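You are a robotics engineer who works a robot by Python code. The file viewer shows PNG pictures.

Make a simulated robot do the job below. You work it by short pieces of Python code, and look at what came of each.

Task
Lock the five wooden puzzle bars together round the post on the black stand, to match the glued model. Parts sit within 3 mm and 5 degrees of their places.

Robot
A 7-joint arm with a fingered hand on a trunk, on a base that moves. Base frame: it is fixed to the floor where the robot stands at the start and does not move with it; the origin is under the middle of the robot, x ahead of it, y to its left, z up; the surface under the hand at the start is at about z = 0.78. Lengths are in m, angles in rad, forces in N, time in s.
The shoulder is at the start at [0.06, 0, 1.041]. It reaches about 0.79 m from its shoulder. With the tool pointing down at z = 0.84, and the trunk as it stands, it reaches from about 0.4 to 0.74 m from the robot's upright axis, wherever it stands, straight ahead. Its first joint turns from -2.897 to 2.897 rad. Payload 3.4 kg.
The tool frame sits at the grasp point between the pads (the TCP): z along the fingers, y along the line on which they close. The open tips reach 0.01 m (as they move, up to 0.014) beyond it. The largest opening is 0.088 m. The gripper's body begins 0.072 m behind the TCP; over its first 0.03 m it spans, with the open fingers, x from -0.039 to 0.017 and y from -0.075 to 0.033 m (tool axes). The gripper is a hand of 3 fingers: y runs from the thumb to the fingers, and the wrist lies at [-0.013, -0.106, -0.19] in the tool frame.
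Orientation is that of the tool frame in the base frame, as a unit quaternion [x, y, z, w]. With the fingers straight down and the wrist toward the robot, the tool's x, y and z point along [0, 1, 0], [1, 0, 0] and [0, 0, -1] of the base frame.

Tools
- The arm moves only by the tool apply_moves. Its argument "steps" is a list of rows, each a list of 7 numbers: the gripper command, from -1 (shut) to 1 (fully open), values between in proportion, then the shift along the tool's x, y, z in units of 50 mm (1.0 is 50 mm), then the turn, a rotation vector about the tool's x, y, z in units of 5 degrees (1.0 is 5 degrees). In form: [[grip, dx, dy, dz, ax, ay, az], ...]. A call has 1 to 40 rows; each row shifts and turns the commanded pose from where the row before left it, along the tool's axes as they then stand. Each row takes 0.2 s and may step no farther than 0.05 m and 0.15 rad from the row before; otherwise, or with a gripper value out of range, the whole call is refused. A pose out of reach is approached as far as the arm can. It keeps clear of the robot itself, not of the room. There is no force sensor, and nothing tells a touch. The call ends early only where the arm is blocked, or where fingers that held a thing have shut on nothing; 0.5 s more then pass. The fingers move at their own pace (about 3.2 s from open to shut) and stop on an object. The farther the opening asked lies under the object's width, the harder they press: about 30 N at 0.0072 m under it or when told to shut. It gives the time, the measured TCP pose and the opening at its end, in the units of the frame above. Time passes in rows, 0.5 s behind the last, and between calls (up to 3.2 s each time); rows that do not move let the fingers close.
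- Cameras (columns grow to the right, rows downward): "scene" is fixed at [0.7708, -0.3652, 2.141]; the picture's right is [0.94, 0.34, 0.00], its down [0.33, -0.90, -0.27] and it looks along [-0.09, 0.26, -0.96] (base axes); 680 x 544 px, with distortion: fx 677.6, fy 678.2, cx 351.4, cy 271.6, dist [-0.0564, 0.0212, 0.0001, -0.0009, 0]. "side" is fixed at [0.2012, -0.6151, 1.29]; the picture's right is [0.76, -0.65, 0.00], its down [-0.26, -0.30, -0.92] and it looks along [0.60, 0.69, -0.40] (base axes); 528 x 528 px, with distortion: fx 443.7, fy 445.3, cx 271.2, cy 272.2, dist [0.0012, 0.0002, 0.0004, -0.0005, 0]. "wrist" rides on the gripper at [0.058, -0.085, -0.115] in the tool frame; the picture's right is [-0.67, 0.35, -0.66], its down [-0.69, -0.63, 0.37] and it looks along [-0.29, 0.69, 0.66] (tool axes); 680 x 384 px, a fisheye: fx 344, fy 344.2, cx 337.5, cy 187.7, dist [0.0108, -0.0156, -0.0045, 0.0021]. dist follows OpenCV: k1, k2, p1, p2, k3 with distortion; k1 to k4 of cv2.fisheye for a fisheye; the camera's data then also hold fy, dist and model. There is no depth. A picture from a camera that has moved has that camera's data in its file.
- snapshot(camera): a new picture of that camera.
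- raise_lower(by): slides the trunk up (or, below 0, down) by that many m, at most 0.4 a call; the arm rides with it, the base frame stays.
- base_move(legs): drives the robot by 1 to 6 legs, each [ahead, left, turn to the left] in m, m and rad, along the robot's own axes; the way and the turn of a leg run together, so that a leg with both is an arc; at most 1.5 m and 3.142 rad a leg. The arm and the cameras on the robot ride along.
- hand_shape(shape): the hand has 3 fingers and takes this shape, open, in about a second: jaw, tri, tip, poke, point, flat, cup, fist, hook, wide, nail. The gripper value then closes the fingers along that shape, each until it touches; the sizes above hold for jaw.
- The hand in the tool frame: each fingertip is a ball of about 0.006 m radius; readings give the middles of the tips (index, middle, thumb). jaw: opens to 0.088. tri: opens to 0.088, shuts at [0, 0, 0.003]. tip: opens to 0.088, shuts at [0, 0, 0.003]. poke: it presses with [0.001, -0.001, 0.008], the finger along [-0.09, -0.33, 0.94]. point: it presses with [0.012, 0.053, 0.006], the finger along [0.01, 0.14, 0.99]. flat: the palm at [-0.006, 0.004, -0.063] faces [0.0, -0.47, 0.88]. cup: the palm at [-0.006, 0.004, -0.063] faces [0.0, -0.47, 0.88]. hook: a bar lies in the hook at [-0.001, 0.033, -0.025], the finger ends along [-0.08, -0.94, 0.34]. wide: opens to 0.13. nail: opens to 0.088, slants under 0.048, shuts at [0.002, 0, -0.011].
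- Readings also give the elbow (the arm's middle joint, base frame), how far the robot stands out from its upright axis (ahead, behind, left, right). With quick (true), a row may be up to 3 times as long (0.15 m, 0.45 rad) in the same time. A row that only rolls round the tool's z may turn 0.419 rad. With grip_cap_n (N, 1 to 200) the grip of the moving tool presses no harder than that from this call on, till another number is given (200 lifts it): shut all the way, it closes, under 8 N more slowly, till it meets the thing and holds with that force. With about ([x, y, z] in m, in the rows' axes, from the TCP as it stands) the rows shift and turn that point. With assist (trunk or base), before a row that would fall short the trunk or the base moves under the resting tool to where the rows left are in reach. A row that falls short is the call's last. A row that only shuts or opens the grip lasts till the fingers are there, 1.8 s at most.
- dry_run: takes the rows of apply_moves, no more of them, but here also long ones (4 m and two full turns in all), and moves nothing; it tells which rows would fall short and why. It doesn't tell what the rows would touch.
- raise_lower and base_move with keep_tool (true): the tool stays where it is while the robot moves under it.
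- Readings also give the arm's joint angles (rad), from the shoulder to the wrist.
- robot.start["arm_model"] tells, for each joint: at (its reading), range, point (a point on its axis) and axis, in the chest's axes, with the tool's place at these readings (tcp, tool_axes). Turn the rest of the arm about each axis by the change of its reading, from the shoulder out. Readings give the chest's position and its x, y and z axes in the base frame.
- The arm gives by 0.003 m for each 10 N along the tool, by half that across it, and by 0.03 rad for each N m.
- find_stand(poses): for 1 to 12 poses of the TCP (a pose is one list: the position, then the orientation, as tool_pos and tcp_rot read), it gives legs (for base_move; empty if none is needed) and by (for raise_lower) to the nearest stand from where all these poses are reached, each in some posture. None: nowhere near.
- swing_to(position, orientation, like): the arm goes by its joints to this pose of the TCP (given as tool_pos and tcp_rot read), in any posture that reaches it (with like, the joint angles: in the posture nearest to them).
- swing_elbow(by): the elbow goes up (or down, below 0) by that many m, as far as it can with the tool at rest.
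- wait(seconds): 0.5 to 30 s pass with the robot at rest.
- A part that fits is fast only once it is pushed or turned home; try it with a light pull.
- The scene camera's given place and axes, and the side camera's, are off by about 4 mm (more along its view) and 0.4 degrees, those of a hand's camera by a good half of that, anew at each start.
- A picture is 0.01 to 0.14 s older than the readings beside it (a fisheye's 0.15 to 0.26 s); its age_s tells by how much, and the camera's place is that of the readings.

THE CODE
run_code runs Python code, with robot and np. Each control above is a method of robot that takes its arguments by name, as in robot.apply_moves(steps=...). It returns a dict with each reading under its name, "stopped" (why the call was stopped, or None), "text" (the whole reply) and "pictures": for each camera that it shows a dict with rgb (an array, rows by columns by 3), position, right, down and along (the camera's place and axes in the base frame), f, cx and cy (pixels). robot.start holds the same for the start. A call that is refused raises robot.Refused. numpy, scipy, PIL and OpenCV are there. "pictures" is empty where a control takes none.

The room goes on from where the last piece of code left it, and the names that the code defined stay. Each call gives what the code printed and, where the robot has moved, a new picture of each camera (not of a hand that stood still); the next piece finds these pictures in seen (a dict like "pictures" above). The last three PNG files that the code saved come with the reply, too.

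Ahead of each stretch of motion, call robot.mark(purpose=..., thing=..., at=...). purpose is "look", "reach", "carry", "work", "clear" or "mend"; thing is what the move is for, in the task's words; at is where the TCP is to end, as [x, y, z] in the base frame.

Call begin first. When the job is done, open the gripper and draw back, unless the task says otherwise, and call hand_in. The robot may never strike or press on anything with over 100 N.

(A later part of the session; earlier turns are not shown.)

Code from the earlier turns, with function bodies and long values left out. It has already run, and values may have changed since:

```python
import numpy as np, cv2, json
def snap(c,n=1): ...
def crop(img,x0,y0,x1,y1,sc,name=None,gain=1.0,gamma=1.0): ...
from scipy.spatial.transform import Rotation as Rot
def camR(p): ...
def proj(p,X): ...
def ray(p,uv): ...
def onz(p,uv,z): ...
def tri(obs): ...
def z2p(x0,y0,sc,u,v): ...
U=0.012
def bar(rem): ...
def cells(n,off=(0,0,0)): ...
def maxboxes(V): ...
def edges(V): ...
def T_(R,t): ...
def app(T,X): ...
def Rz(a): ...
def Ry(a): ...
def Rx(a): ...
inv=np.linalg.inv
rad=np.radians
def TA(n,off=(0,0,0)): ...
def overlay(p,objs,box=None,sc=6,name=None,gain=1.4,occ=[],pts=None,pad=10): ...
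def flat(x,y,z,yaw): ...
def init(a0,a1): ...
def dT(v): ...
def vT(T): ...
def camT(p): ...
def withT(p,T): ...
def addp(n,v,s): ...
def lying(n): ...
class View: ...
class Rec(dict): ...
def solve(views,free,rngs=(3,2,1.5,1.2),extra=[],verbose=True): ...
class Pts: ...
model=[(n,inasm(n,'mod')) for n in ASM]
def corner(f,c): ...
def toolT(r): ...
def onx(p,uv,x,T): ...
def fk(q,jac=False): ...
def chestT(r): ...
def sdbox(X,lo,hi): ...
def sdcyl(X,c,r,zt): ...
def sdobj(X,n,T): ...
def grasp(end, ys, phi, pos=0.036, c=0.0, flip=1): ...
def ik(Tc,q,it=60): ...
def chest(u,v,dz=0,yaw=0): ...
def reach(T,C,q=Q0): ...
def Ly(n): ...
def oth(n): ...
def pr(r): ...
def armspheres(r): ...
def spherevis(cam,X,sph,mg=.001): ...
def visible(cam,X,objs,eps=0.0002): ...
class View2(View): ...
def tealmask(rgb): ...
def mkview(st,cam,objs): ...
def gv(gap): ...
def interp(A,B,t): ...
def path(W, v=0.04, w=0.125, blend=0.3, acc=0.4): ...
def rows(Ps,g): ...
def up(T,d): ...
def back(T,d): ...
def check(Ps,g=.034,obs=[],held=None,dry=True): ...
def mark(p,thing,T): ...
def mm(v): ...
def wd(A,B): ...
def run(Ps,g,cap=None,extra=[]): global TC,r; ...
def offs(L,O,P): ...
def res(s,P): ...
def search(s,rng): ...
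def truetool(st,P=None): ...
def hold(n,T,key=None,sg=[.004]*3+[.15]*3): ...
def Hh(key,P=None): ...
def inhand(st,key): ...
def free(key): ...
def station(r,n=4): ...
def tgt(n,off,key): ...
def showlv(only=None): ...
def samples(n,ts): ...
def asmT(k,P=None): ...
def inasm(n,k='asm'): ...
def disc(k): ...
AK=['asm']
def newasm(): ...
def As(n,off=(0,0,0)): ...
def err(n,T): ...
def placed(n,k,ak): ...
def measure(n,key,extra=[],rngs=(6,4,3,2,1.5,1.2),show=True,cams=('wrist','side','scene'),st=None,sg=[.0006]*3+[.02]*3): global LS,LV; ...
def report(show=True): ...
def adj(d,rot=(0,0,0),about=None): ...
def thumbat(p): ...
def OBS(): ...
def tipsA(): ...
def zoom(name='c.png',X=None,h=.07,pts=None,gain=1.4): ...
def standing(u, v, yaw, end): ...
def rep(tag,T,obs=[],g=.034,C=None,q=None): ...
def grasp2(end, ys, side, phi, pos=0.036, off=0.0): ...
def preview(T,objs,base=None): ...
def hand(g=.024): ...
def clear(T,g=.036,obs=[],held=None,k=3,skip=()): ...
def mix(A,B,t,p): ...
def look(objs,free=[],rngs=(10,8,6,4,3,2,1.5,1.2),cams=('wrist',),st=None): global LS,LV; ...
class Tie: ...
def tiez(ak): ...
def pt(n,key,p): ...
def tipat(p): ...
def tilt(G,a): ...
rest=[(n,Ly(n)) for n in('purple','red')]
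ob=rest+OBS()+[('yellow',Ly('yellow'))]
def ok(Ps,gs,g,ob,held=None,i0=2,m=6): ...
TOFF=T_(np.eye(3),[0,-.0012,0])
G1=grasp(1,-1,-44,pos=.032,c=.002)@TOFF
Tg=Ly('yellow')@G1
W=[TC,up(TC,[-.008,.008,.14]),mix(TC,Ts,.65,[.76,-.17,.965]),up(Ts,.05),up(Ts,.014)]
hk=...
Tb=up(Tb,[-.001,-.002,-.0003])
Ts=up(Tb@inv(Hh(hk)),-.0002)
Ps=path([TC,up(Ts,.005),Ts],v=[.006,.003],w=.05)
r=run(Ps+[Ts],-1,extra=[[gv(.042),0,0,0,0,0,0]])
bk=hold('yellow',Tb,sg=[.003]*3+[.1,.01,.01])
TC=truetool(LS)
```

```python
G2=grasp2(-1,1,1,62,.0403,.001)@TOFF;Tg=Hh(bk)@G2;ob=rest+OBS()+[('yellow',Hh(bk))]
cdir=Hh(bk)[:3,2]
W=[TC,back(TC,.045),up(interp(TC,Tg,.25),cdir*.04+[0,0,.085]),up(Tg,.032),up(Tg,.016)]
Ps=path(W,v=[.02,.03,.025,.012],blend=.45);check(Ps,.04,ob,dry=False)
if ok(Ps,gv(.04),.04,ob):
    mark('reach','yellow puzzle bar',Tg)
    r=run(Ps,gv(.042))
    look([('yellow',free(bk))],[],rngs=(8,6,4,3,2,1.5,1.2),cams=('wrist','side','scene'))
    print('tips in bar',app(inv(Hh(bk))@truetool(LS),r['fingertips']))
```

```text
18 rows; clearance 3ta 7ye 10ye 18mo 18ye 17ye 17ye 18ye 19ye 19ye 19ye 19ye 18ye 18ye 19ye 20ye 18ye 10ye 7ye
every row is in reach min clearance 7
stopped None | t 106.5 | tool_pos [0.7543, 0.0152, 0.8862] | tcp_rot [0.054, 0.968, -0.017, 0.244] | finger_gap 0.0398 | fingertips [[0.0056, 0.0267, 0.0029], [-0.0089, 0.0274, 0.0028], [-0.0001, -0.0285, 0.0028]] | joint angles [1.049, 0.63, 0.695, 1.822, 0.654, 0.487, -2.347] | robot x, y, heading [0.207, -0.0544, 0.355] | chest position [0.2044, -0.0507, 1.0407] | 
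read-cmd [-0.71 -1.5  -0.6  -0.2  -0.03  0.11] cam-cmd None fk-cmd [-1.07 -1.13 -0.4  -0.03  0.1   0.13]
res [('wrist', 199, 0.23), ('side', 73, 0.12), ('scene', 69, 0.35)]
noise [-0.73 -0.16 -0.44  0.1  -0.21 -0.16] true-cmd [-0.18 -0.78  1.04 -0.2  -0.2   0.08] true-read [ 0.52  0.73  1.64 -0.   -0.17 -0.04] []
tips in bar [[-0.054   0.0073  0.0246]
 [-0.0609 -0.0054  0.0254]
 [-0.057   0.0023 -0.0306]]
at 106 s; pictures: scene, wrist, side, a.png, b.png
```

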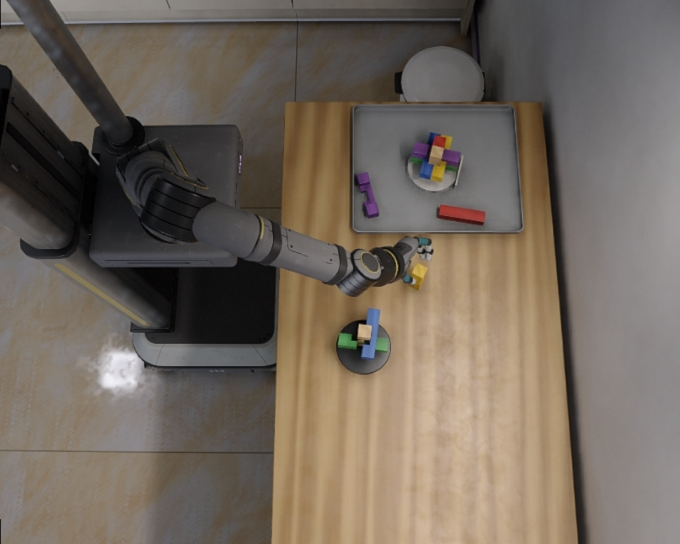

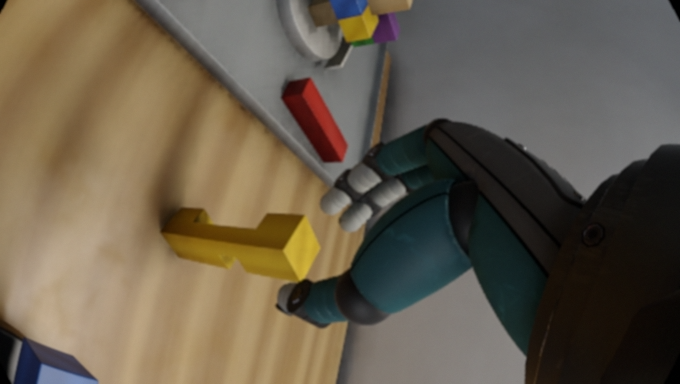

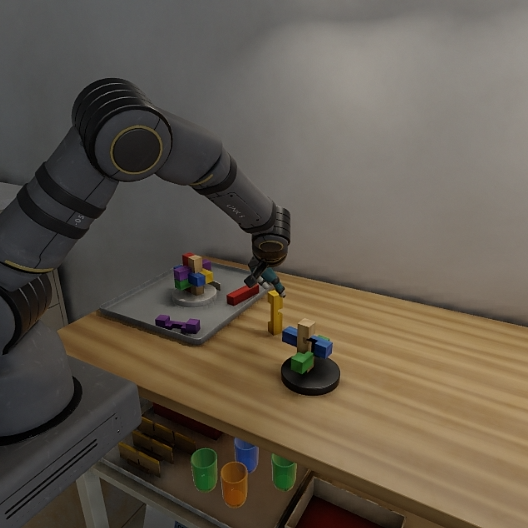

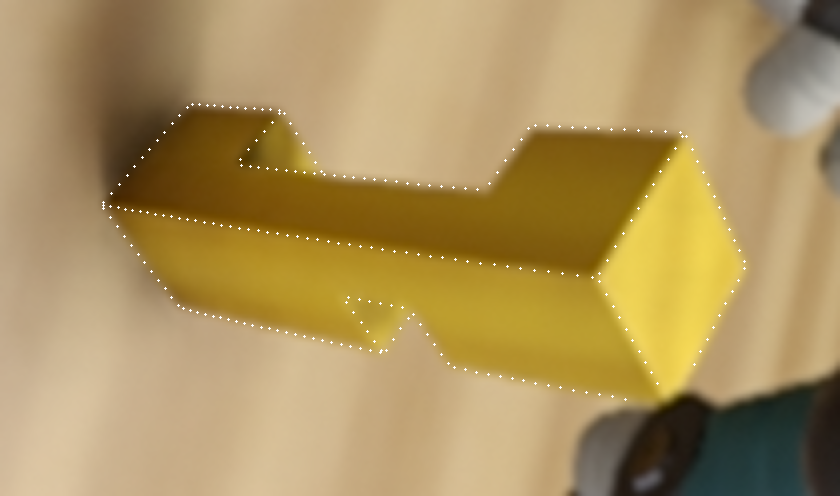

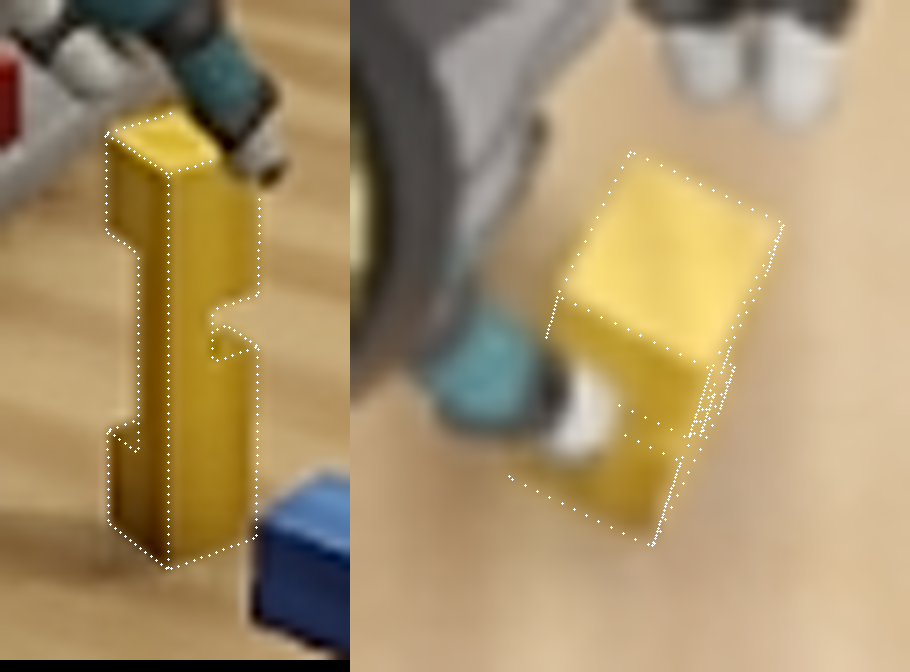

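```python
TC=truetool(LS)
r=run(path([TC,Tg],v=.008),gv(.036),cap=15,extra=[[-1,0,0,0,0,0,0]])
hk=hold('yellow',inv(G2))
look(lambda st:[('yellow',inhand(st,hk))],[hk],rngs=(8,6,4,3,2,1.5,1.2),cams=('wrist','side','scene'))
print('tips in bar',app(inv(Hh(hk)),r['fingertips']))
TC=truetool(LS)
Tp=tgt('yellow',[-.022,0,.026],hk)
W=[TC,up(interp(TC,Tp,.05),.07),mix(TC,Tp,.75,[.66,-.40,.985]),tgt('yellow',[-.03,-.004,.085],hk),Tp]
Ps=path(W,v=[.025,.03,.025,.015],w=.11,blend=.45);check(Ps,.022,rest+OBS(),held=('yellow',Hh(hk)))
```

```text
stopped None | t 109.3 | tool_pos [0.754, 0.0177, 0.8686] | tcp_rot [0.054, 0.97, -0.014, 0.237] | finger_gap 0.018 | fingertips [[0.0037, 0.0142, 0.0033], [-0.0099, 0.0143, 0.0028], [-0.0004, -0.017, 0.0021]] | joint angles [1.04, 0.686, 0.686, 1.81, 0.646, 0.463, -2.367] | robot x, y, heading [0.207, -0.0544, 0.355] | chest position [0.2045, -0.0507, 1.0407] | 
read-cmd [-1.01  1.   -2.2   0.18  0.79  0.2 ] cam-cmd None fk-cmd [-0.03 -1.46 -2.7   0.19  0.71  0.11]
res [('wrist', 160, 0.16), ('side', 64, 0.07), ('scene', 66, 0.19)]
noise [ 0.56 -1.45 -0.38  0.01  0.04  0.  ] true-cmd [-0.69  0.09 -2.13  0.27  0.62  0.05] true-read [ 0.32 -0.91  0.07  0.09 -0.16 -0.15] [('h51', array([-2.57, -1.01, -1.31,  0.56, -0.37, -0.98]))]
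tips in bar [[-0.035   0.006   0.0145]
 [-0.0417 -0.0059  0.0147]
 [-0.0382  0.0026 -0.0167]]
24 rows; clearance 0ta 10ta 29ta 53ta 70ta 66bl 60bl 53bl 48bl 44bl 44bl 46bl 51bl 50po 48po 46po 44po 41po 36po 28po 19po 14po 12po 11po 10po
every row is in reach
fingertips at the last pose, as now bent (base frame): [[0.693, -0.184, 0.878], [0.694, -0.19, 0.866], [0.663, -0.194, 0.875]]
at 109 s; pictures: scene, wrist, side, a.png, b.png
```

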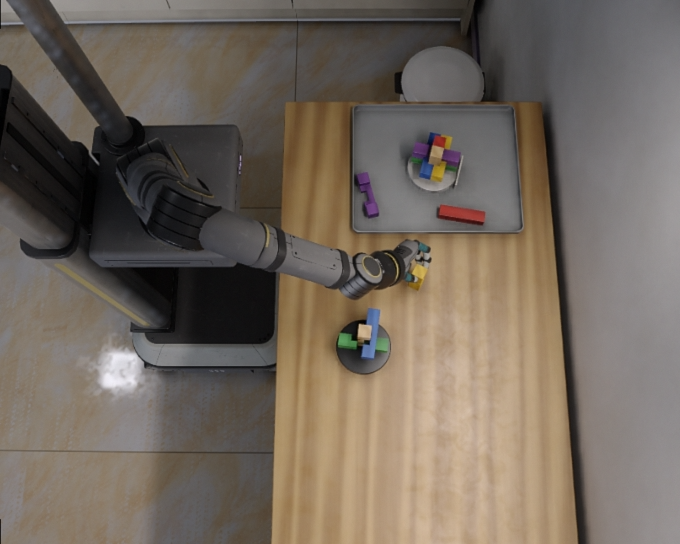

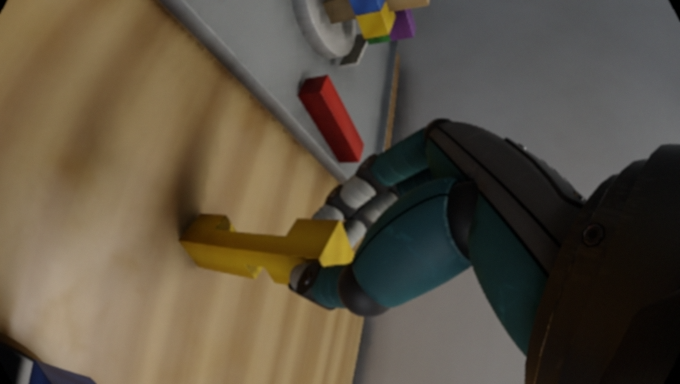

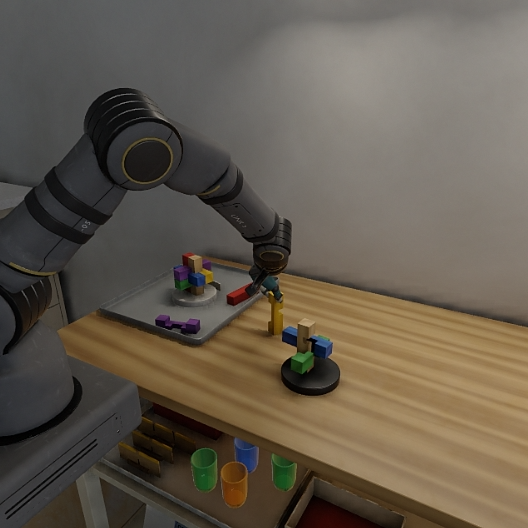

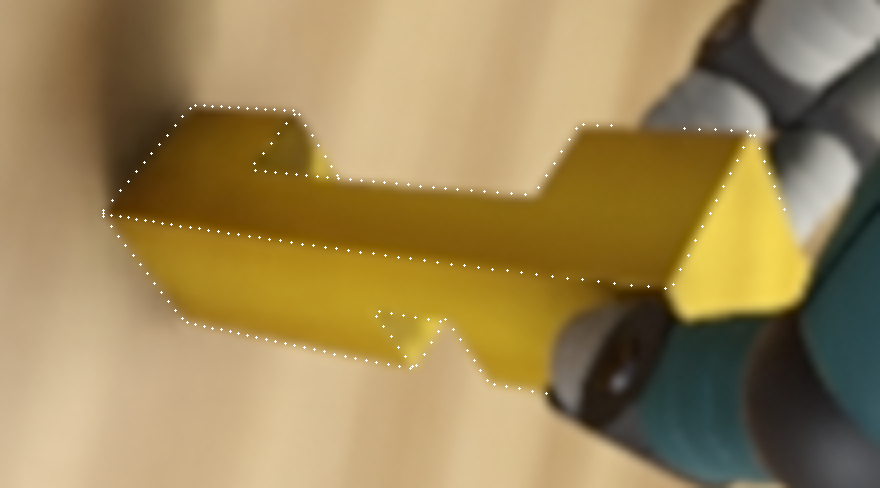

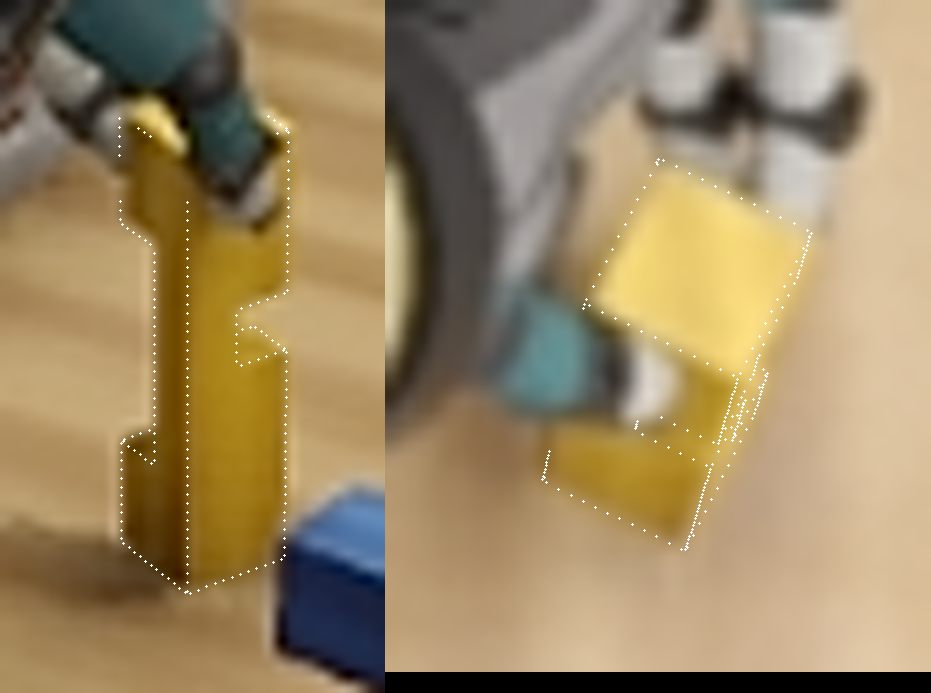

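```python
Tp=tgt('yellow',[-.024,0,.028],hk)
W=[TC,up(interp(TC,Tp,.05),.07),mix(TC,Tp,.75,[.66,-.40,.985]),tgt('yellow',[-.036,-.004,.09],hk),Tp]
Ps=path(W,v=[.025,.03,.025,.015],w=.11,blend=.45)
if ok(Ps,-1,.022,rest+OBS(),('yellow',Hh(hk))):
    mark('carry','yellow puzzle bar',tgt('yellow',[0,0,0],hk))
    r=run(Ps,-1)
    hk=measure('yellow',hk,rngs=(12,10,8,6,4,3,2,1.5,1.2),sg=[.001]*3+[.03]*3);print('tips in bar',app(inv(Hh(hk)),r['fingertips']))
```

```text
every row is in reach min clearance 12
stopped None | t 115.5 | tool_pos [0.6777, -0.1925, 0.8767] | tcp_rot [0.521, 0.676, 0.324, -0.408] | finger_gap 0.0181 | fingertips [[0.0037, 0.0142, 0.0033], [-0.0089, 0.0134, 0.0031], [-0.0004, -0.017, 0.0021]] | joint angles [1.323, 1.124, 0.3, 1.183, 0.841, 1.45, -1.002] | robot x, y, heading [0.207, -0.0544, 0.355] | chest position [0.2044, -0.0512, 1.0407] | 
read-cmd [-0.46  0.39 -0.36 -0.16 -0.22 -0.14] cam-cmd None fk-cmd [ 0.15 -0.98 -0.05 -0.23 -0.12 -0.24]
res [('wrist', 346, 0.13), ('side', 33, 0.38), ('scene', 324, 0.2)]
stand moved [ 0.22  0.05  0.01 -0.25  0.   -0.  ] [ 0.7033 -0.1456  0.845   0.2412] view noise [ 0.23 -0.81  0.5  -0.03 -0.05 -0.04]
green vs place [-1.17 -0.02  0.1  -0.02  0.07 -0.38]
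blue vs place [ 0.03 17.35 -0.6   0.04  1.3  -1.92]
HELD yellow vs place [-24.26   0.87  28.58  -0.99   0.91  -0.18] slip [-0.14 -0.19 -0.16  0.94 -0.23 -0.66]
true-cmd [-0.29  1.15  1.02 -0.34 -0.11 -0.2 ] true-read [ 0.18  0.77  1.38 -0.18  0.11 -0.06]
tips in bar [[-0.0349  0.006   0.0147]
 [-0.0407 -0.0052  0.0142]
 [-0.0381  0.0021 -0.0164]]
at 115 s; pictures: scene, wrist, side, a.png, b.png
```

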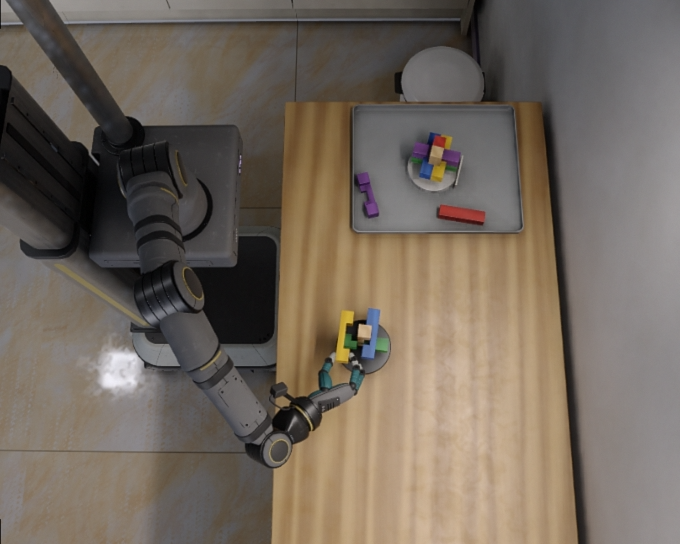

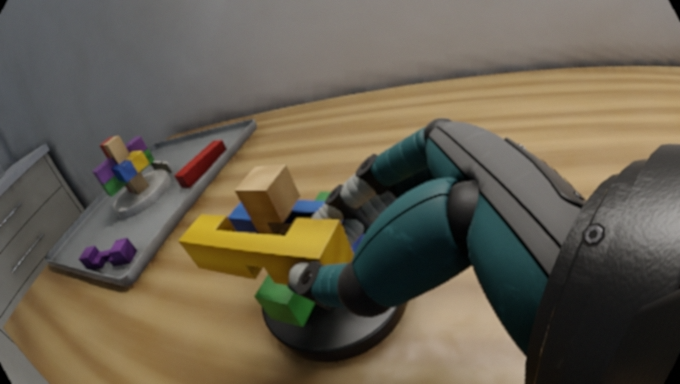

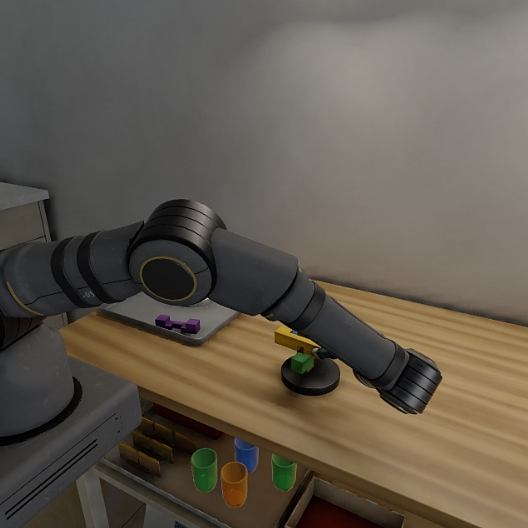

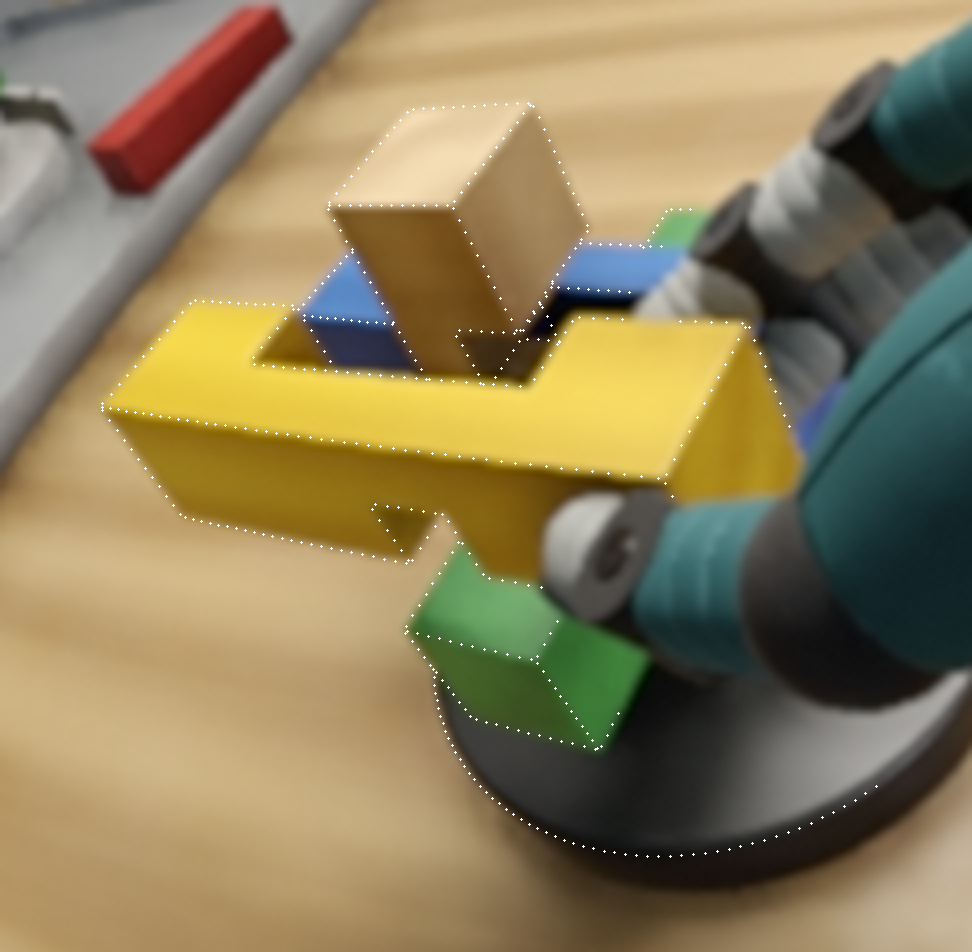

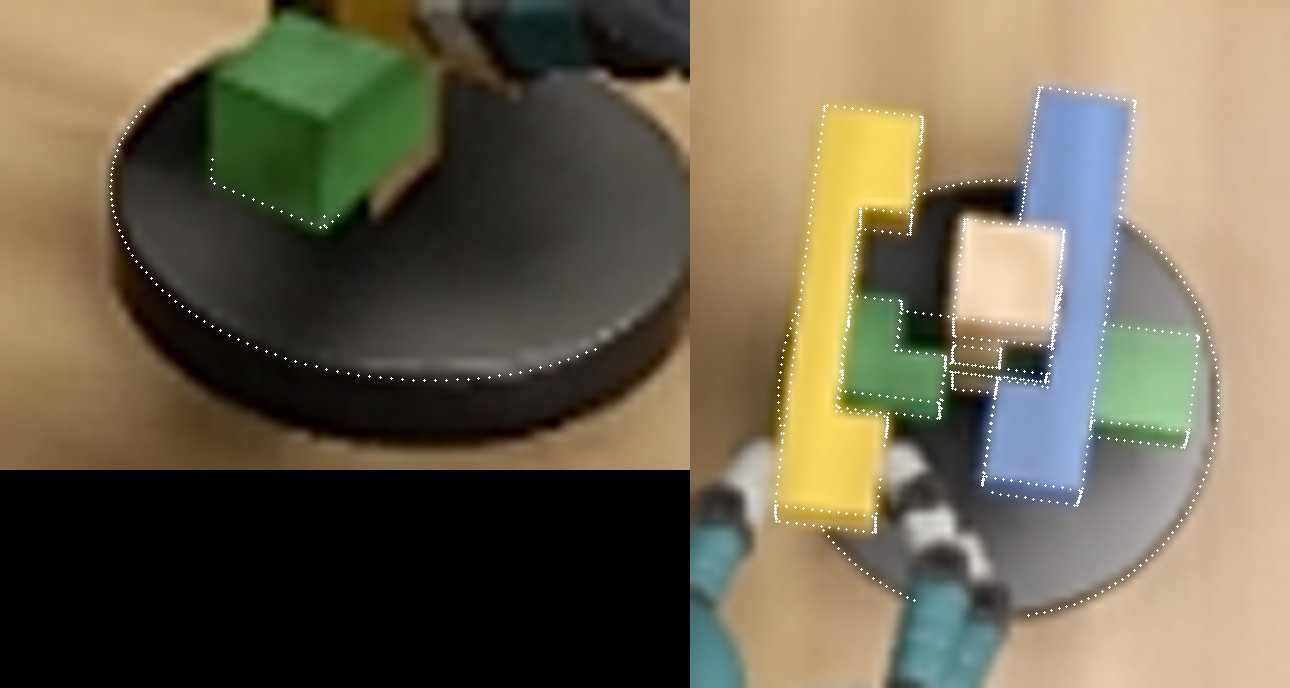

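```python
def tg2(n,d,rot,key):
    A=TA(n,np.array(d)/1000);A[:3,:3]=Rot.from_rotvec(rad(rot)).as_matrix()@A[:3,:3];return asmT(AK[-1])@A@inv(Hh(key))
def armspheres(r):
    Tt=toolT(r);g=r['fingertips'][0][1]-r['fingertips'][2][1]-.012
    Pn,Rr=hand(g);keep=np.linalg.norm(Pn-[.058,-.085,-.115],axis=1)>Rr+.03
    X=list(app(Tt,Pn[keep]));R=list(Rr[keep])
    _,_,ps=fk(np.array(r['joint angles']),True);ps=app(chestT(r),ps)
    for a,b,r0,r1 in[(0,1,.05,.048),(1,3,.042,.042),(3,4,.045,.036),(4,5,.036,.03)]:
        X+=list(np.linspace(ps[a],ps[b],12));R+=list(np.linspace(r0,r1,12))
    return np.array(X),np.array(R)
TC=truetool(LS)
Ps=path([TC,tg2('yellow',[-14,3.5,18],[0,0,-1],hk),tg2('yellow',[-5,3,15],[0,0,-1],hk),tg2('yellow',[-1.8,1.0,14.5],[0,0,-1],hk)],v=[.006,.005,.002],w=.04,blend=.3);check(Ps,.02,OBS(),held=('yellow',Hh(hk)),dry=False)
r=run(Ps,-1)
hk=measure('yellow',hk,sg=[.0004]*3+[.01]*3);print(tipsA())
```

```text
8 rows; clearance 12po 10po 7po 4po 3bl 2bl 2bl 1po 1bl
stopped None | t 117.3 | tool_pos [0.7005, -0.1866, 0.8628] | tcp_rot [0.521, 0.67, 0.336, -0.407] | finger_gap 0.0181 | fingertips [[0.0037, 0.0142, 0.0033], [-0.0089, 0.0134, 0.0031], [-0.0004, -0.017, 0.0021]] | joint angles [1.285, 1.213, 0.312, 1.084, 0.859, 1.435, -0.979] | robot x, y, heading [0.207, -0.0544, 0.355] | chest position [0.2045, -0.0512, 1.0407] | 
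read-cmd [ 1.44 -0.14 -0.53  0.1   0.03 -0.08] cam-cmd None fk-cmd [ 0.61 -1.26 -1.06  0.08  0.11 -0.09]
res [('wrist', 395, 0.13), ('side', 82, 0.23), ('scene', 320, 0.24)]
stand moved [ 0.13 -0.12 -0.    0.15  0.02 -0.01] [ 0.7035 -0.1457  0.845   0.2439] view noise [ 1.59 -2.    0.79 -0.   -0.05  0.02]
green vs place [-1.06  0.08 -0.01  0.19  0.17 -0.71]
blue vs place [-0.16 17.41 -0.6   0.01  1.4  -1.7 ]
HELD yellow vs place [-1.54  3.81 14.8   0.09 -0.03 -1.2 ] slip [ 0.18 -0.14  0.19 -0.22  0.05  0.11]
true-cmd [-0.48  2.4   0.43 -0.04  0.18 -0.09] true-read [-1.92  2.54  0.96 -0.14  0.15 -0.01]
[[  0.2 -31.6  20.9]
 [ -0.4 -37.4   9.7]
 [-30.9 -34.1  17.1]]
at 117 s; pictures: scene, wrist, side, a.png, b.png
```

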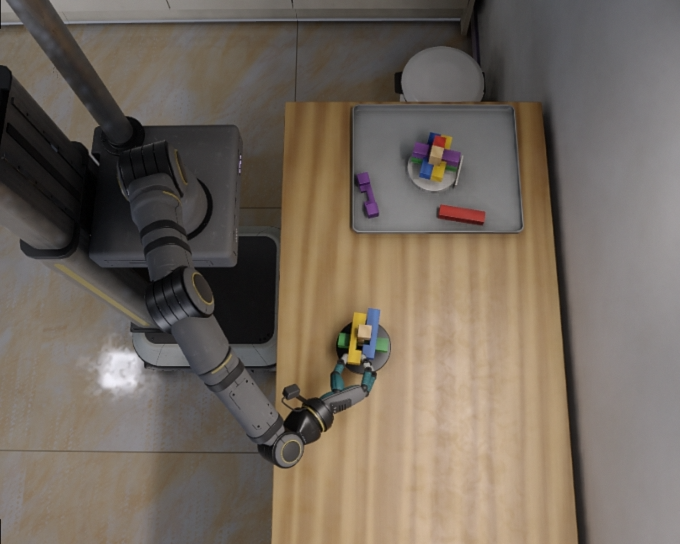

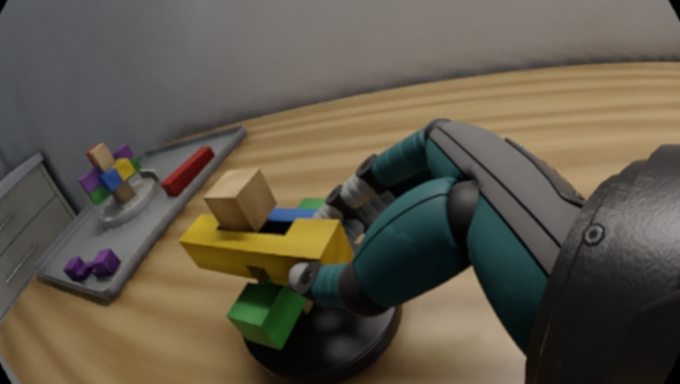

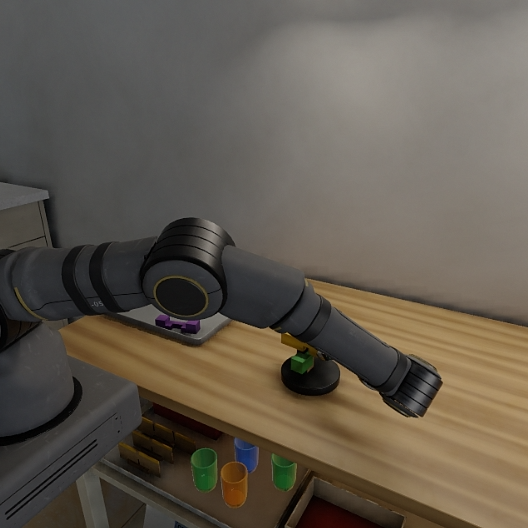

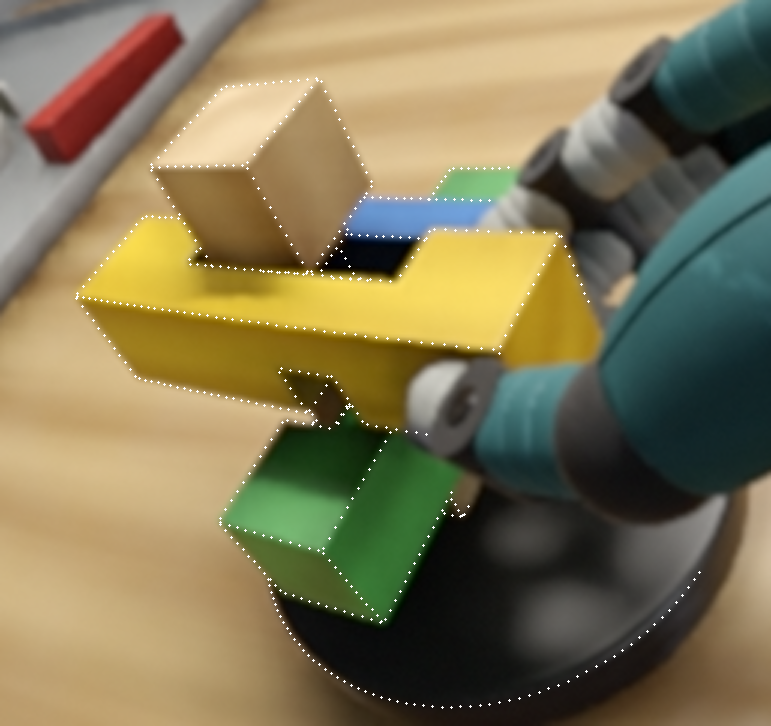

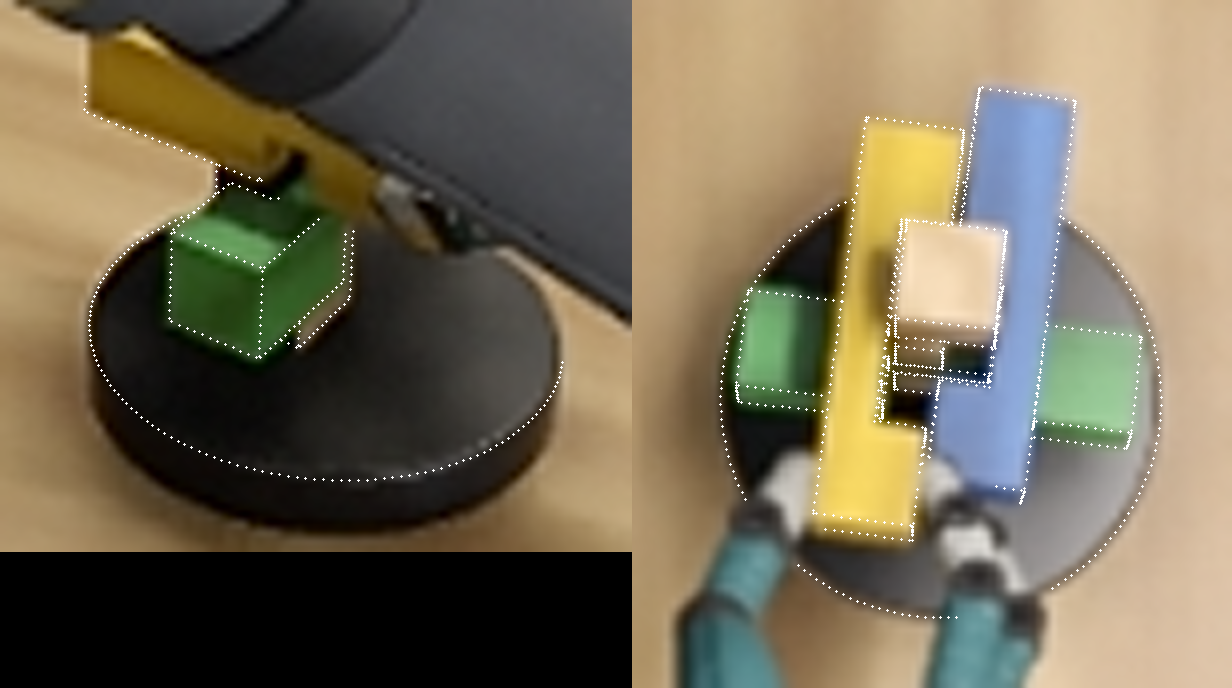

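```python
TC=truetool(LS)
r=run([TC]+[adj(d) for d in[(.3,-1.2,0),(.6,-2.4,-.2),(.8,-3.2,-.6),(.8,-3.3,-1.3),(.8,-3.3,-1.8)]],-1)
hk=measure('yellow',hk,sg=[.0004]*3+[.01]*3);print(tipsA())
```

```text
stopped None | t 118.5 | tool_pos [0.7007, -0.1884, 0.8615] | tcp_rot [0.521, 0.67, 0.336, -0.407] | finger_gap 0.0181 | fingertips [[0.0037, 0.0142, 0.0033], [-0.0089, 0.0134, 0.0031], [-0.0004, -0.017, 0.0021]] | joint angles [1.283, 1.225, 0.311, 1.061, 0.857, 1.443, -0.972] | robot x, y, heading [0.207, -0.0543, 0.355] | chest position [0.2044, -0.051, 1.0407] | 
read-cmd [ 0.55 -1.33 -0.46  0.14 -0.15  0.01] cam-cmd None fk-cmd [ 0.73 -3.   -0.04  0.1  -0.12 -0.01]
res [('wrist', 395, 0.13), ('side', 79, 0.19), ('scene', 316, 0.24)]
stand moved [-0.31 -0.   -0.   -0.08  0.01 -0.02] [ 0.7031 -0.1457  0.845   0.2425] view noise [-0.07  0.67  0.07 -0.   -0.04  0.04]
green vs place [-0.98  0.12 -0.09  0.25  0.09 -0.68]
blue vs place [-0.08 17.42 -0.55  0.24  1.5  -1.6 ]
HELD yellow vs place [-0.23  0.29 14.9   0.21  0.07 -1.23] slip [-0.21  0.61 -0.36  0.15 -0.08 -0.02]
true-cmd [ 0.51  0.19  1.19  0.13 -0.03 -0.03] true-read [-0.04  1.53  1.65 -0.01  0.12 -0.04]
[[  1.9 -34.9  20.3]
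 [  1.3 -40.7   9.1]
 [-29.2 -37.5  16.4]]
at 118 s; pictures: scene, wrist, side, a.png, b.png
```

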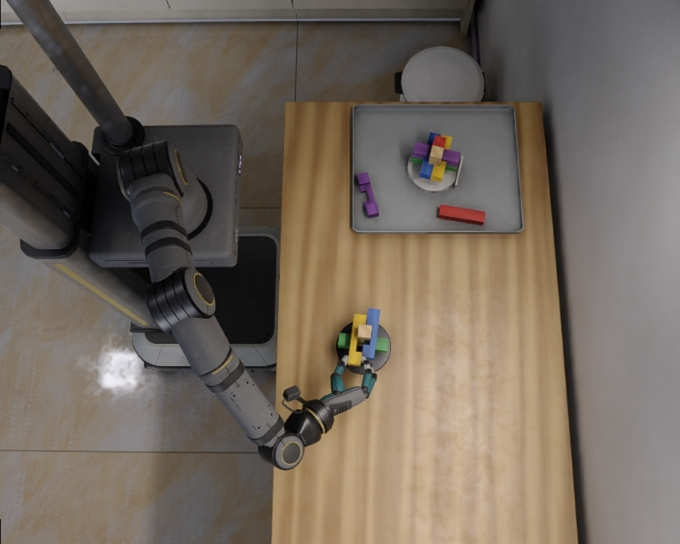

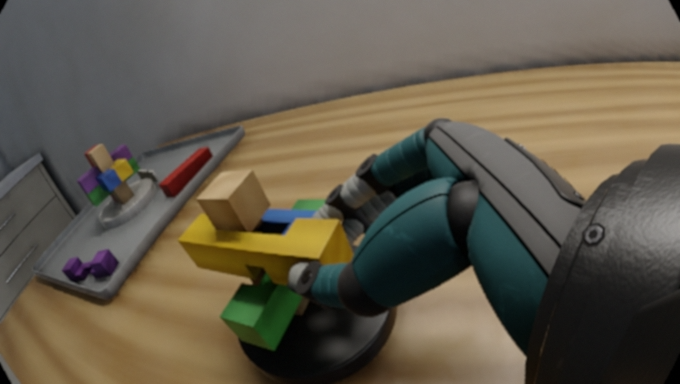

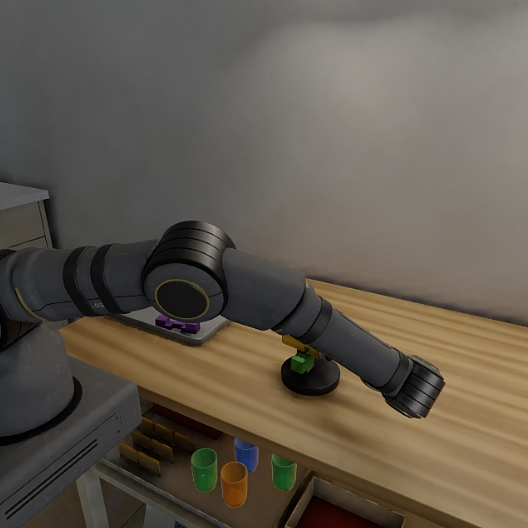

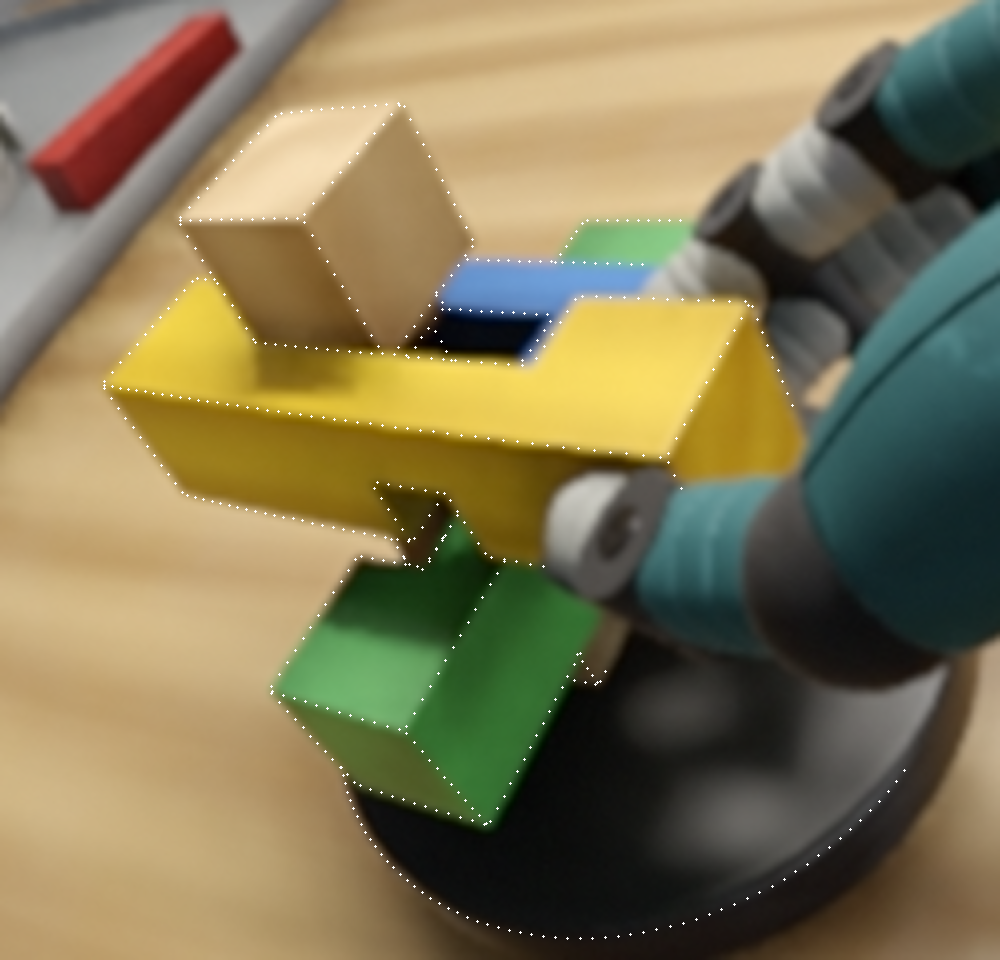

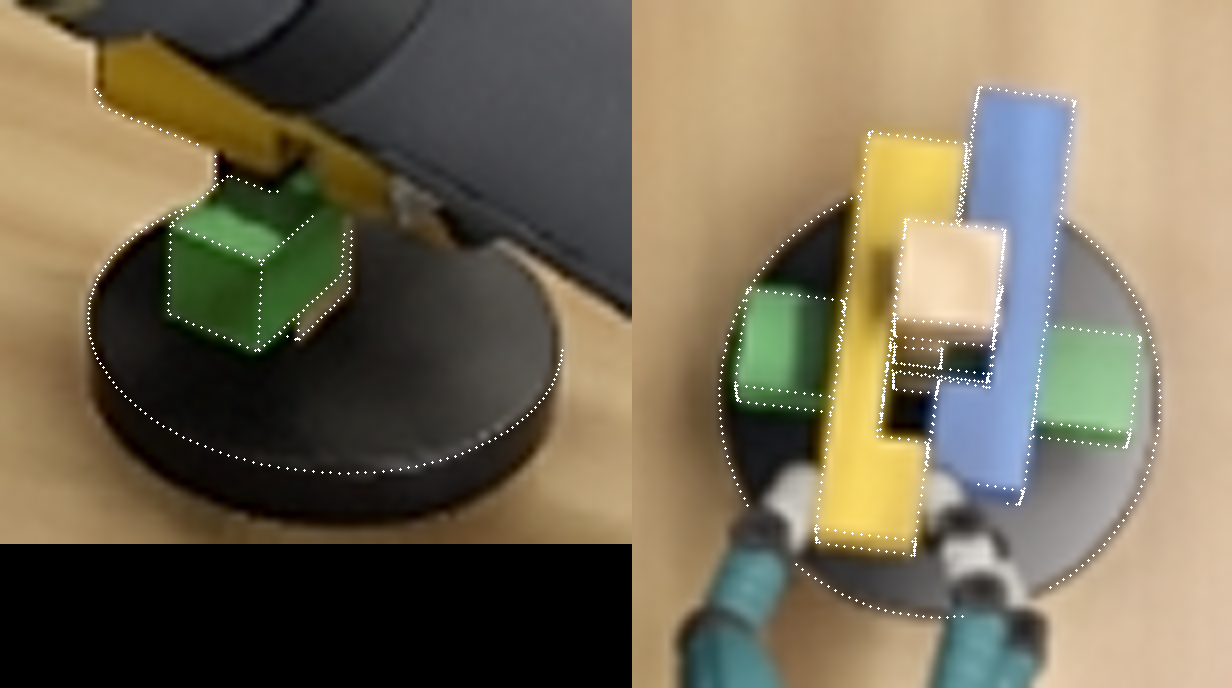

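```python
import inspect
hk=measure('yellow',hk);print(tipsA())
```

```text
res [('wrist', 395, 0.13), ('side', 79, 0.19), ('scene', 315, 0.24)]
stand moved [-0.02 -0.02 -0.   -0.01  0.01 -0.02] [ 0.7031 -0.1457  0.845   0.2424] view noise [-0.08  0.66  0.07 -0.   -0.04  0.03]
green vs place [-0.93  0.18 -0.14  0.24  0.07 -0.68]
blue vs place [-0.07 17.5  -0.45  0.67  1.77 -1.51]
HELD yellow vs place [-0.2   0.31 14.88  0.21  0.05 -1.22] slip [ 0.   -0.    0.01 -0.01 -0.    0.  ]
true-cmd [ 0.51  0.19  1.18  0.14 -0.04 -0.03] true-read [-0.04  1.52  1.64  0.    0.11 -0.04]
[[  1.9 -34.9  20.3]
 [  1.3 -40.6   9.1]
 [-29.2 -37.5  16.4]]
at 118 s; pictures: a.png, b.png
```

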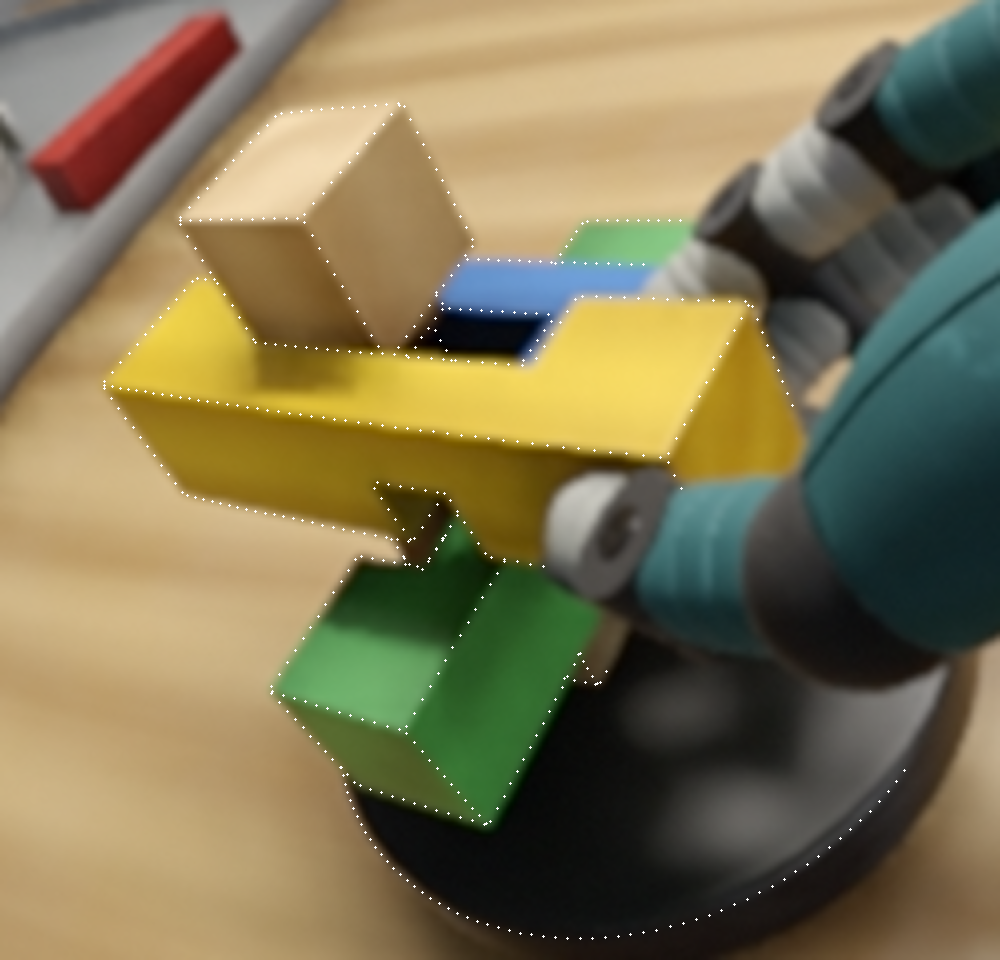

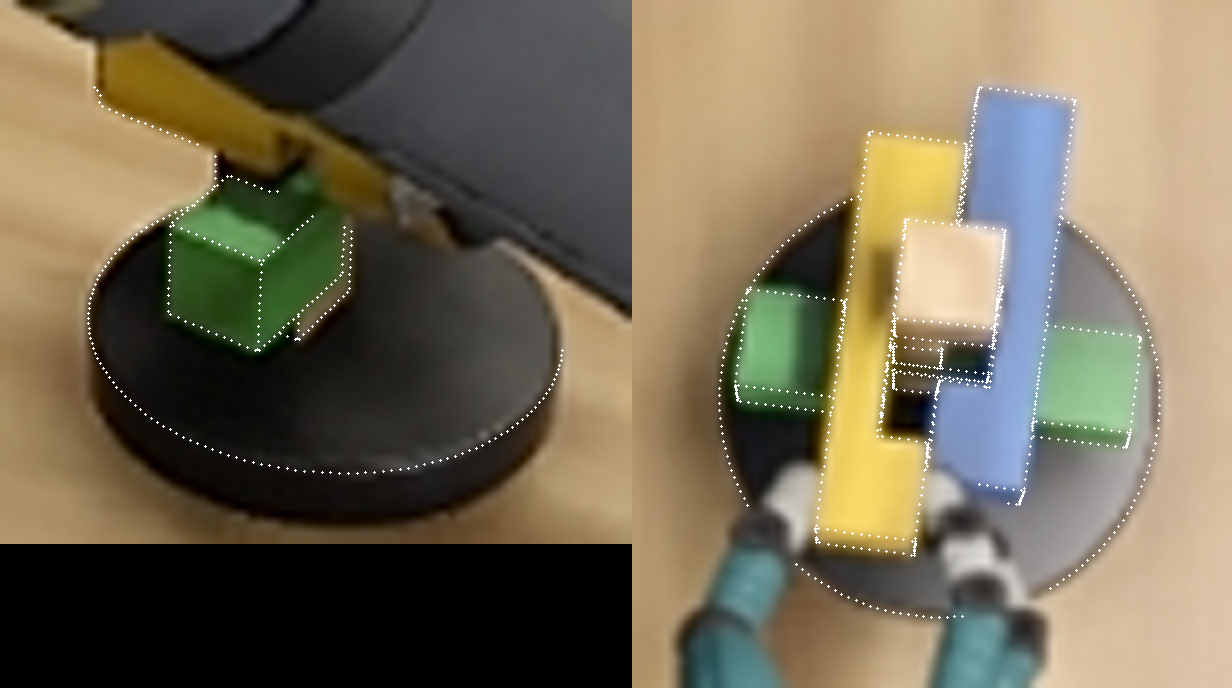

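```python
names=['post','green','blue','yellow','purple','red'];ch=dict(post='O',green='G',blue='B',yellow='Y',purple='P',red='R')
for z in [1.5,.5,-.5,-1.5]:
    print('Z',z,' (rows: Y from +3.5 down to -3.5; cols X -3.5..3.5)')
    for y in np.arange(3.5,-4,-1):
        s=''
        for x in np.arange(-3.5,4,1):
            c=[ch[n] for n in names if sdobj(np.array([[x,y,z]])*U,n,TA(n))[0]<1e-4]
            s+=(''.join(c) or '.')+' '
        print('  ',s)
```

```text
Z 1.5  (rows: Y from +3.5 down to -3.5; cols X -3.5..3.5)
   . . . . . . . . 
   . . . . . . . . 
   . . . O O . . . 
   P P P P P P P P 
   P P P R R P P P 
   . . . R R . . . 
   . . . . . . . . 
   . . . . . . . . 
Z 0.5  (rows: Y from +3.5 down to -3.5; cols X -3.5..3.5)
   . . Y Y B B . . 
   . . Y Y B B . . 
   . . Y O B B . . 
   P P Y O B B P P 
   P P Y R R B P P 
   . . Y R R B . . 
   . . Y Y B B . . 
   . . Y Y B B . . 
Z -0.5  (rows: Y from +3.5 down to -3.5; cols X -3.5..3.5)
   . . Y Y B B . . 
   . . Y Y B B . . 
   . . Y O B B . . 
   G G Y O B B G G 
   G G G R R B G G 
   . . Y R R B . . 
   . . Y Y B B . . 
   . . Y Y B B . . 
Z -1.5  (rows: Y from +3.5 down to -3.5; cols X -3.5..3.5)
   . . . . . . . . 
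   . . . . . . . . 
   . . . O O . . . 
   G G G G G G G G 
   G G G R R G G G 
   . . . R R . . . 
   . . . . . . . . 
   . . . . . . . .
at 118 s; pictures: none, as the robot has not moved
```

```python
TC=truetool(LS);G=adj([-.3,0,-6.3]);mark('carry','yellow bar',G)
Ps=path([TC,G],v=.004);run(Ps,-1,cap=15)
hk=measure('yellow',hk);print(tipsA())
```

```text
stopped None | t 119.4 | tool_pos [0.7016, -0.1882, 0.8559] | tcp_rot [0.521, 0.671, 0.336, -0.407] | finger_gap 0.018 | fingertips [[0.0045, 0.014, 0.0038], [-0.0089, 0.0134, 0.0031], [-0.0004, -0.017, 0.0021]] | joint angles [1.281, 1.244, 0.309, 1.047, 0.855, 1.443, -0.979] | robot x, y, heading [0.207, -0.0544, 0.355] | chest position [0.2044, -0.0512, 1.0407] | 
read-cmd [ 1.23 -1.25 -0.94 -0.04 -0.16  0.1 ] cam-cmd None fk-cmd [ 0.32 -3.7  -1.26 -0.03 -0.15  0.07]
res [('wrist', 422, 0.15), ('side', 65, 0.22), ('scene', 317, 0.25)]
stand moved [-0.05 -0.66 -0.01  0.17  0.01 -0.02] [ 0.7031 -0.1464  0.845   0.2454] view noise [ 1.33  0.06  0.31  0.01 -0.    0.02]
green vs place [-0.97  0.1  -0.03  0.25 -0.01 -0.65]
blue vs place [ 0.06 17.49 -0.6   0.17  2.21 -1.6 ]
HELD yellow vs place [-0.55  0.37  9.37  0.16  0.34 -1.27] slip [ 0.22 -0.1   0.08  0.34  0.11 -0.02]
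true-cmd [-0.11 -0.88  0.91 -0.03 -0.06  0.02] true-read [-1.35  0.38  1.85  0.01  0.1  -0.08]
[[  1.2 -34.3  15.4]
 [  0.8 -40.8   3.7]
 [-29.7 -37.6  11. ]]
at 119 s; pictures: scene, wrist, side, a.png, b.png
```

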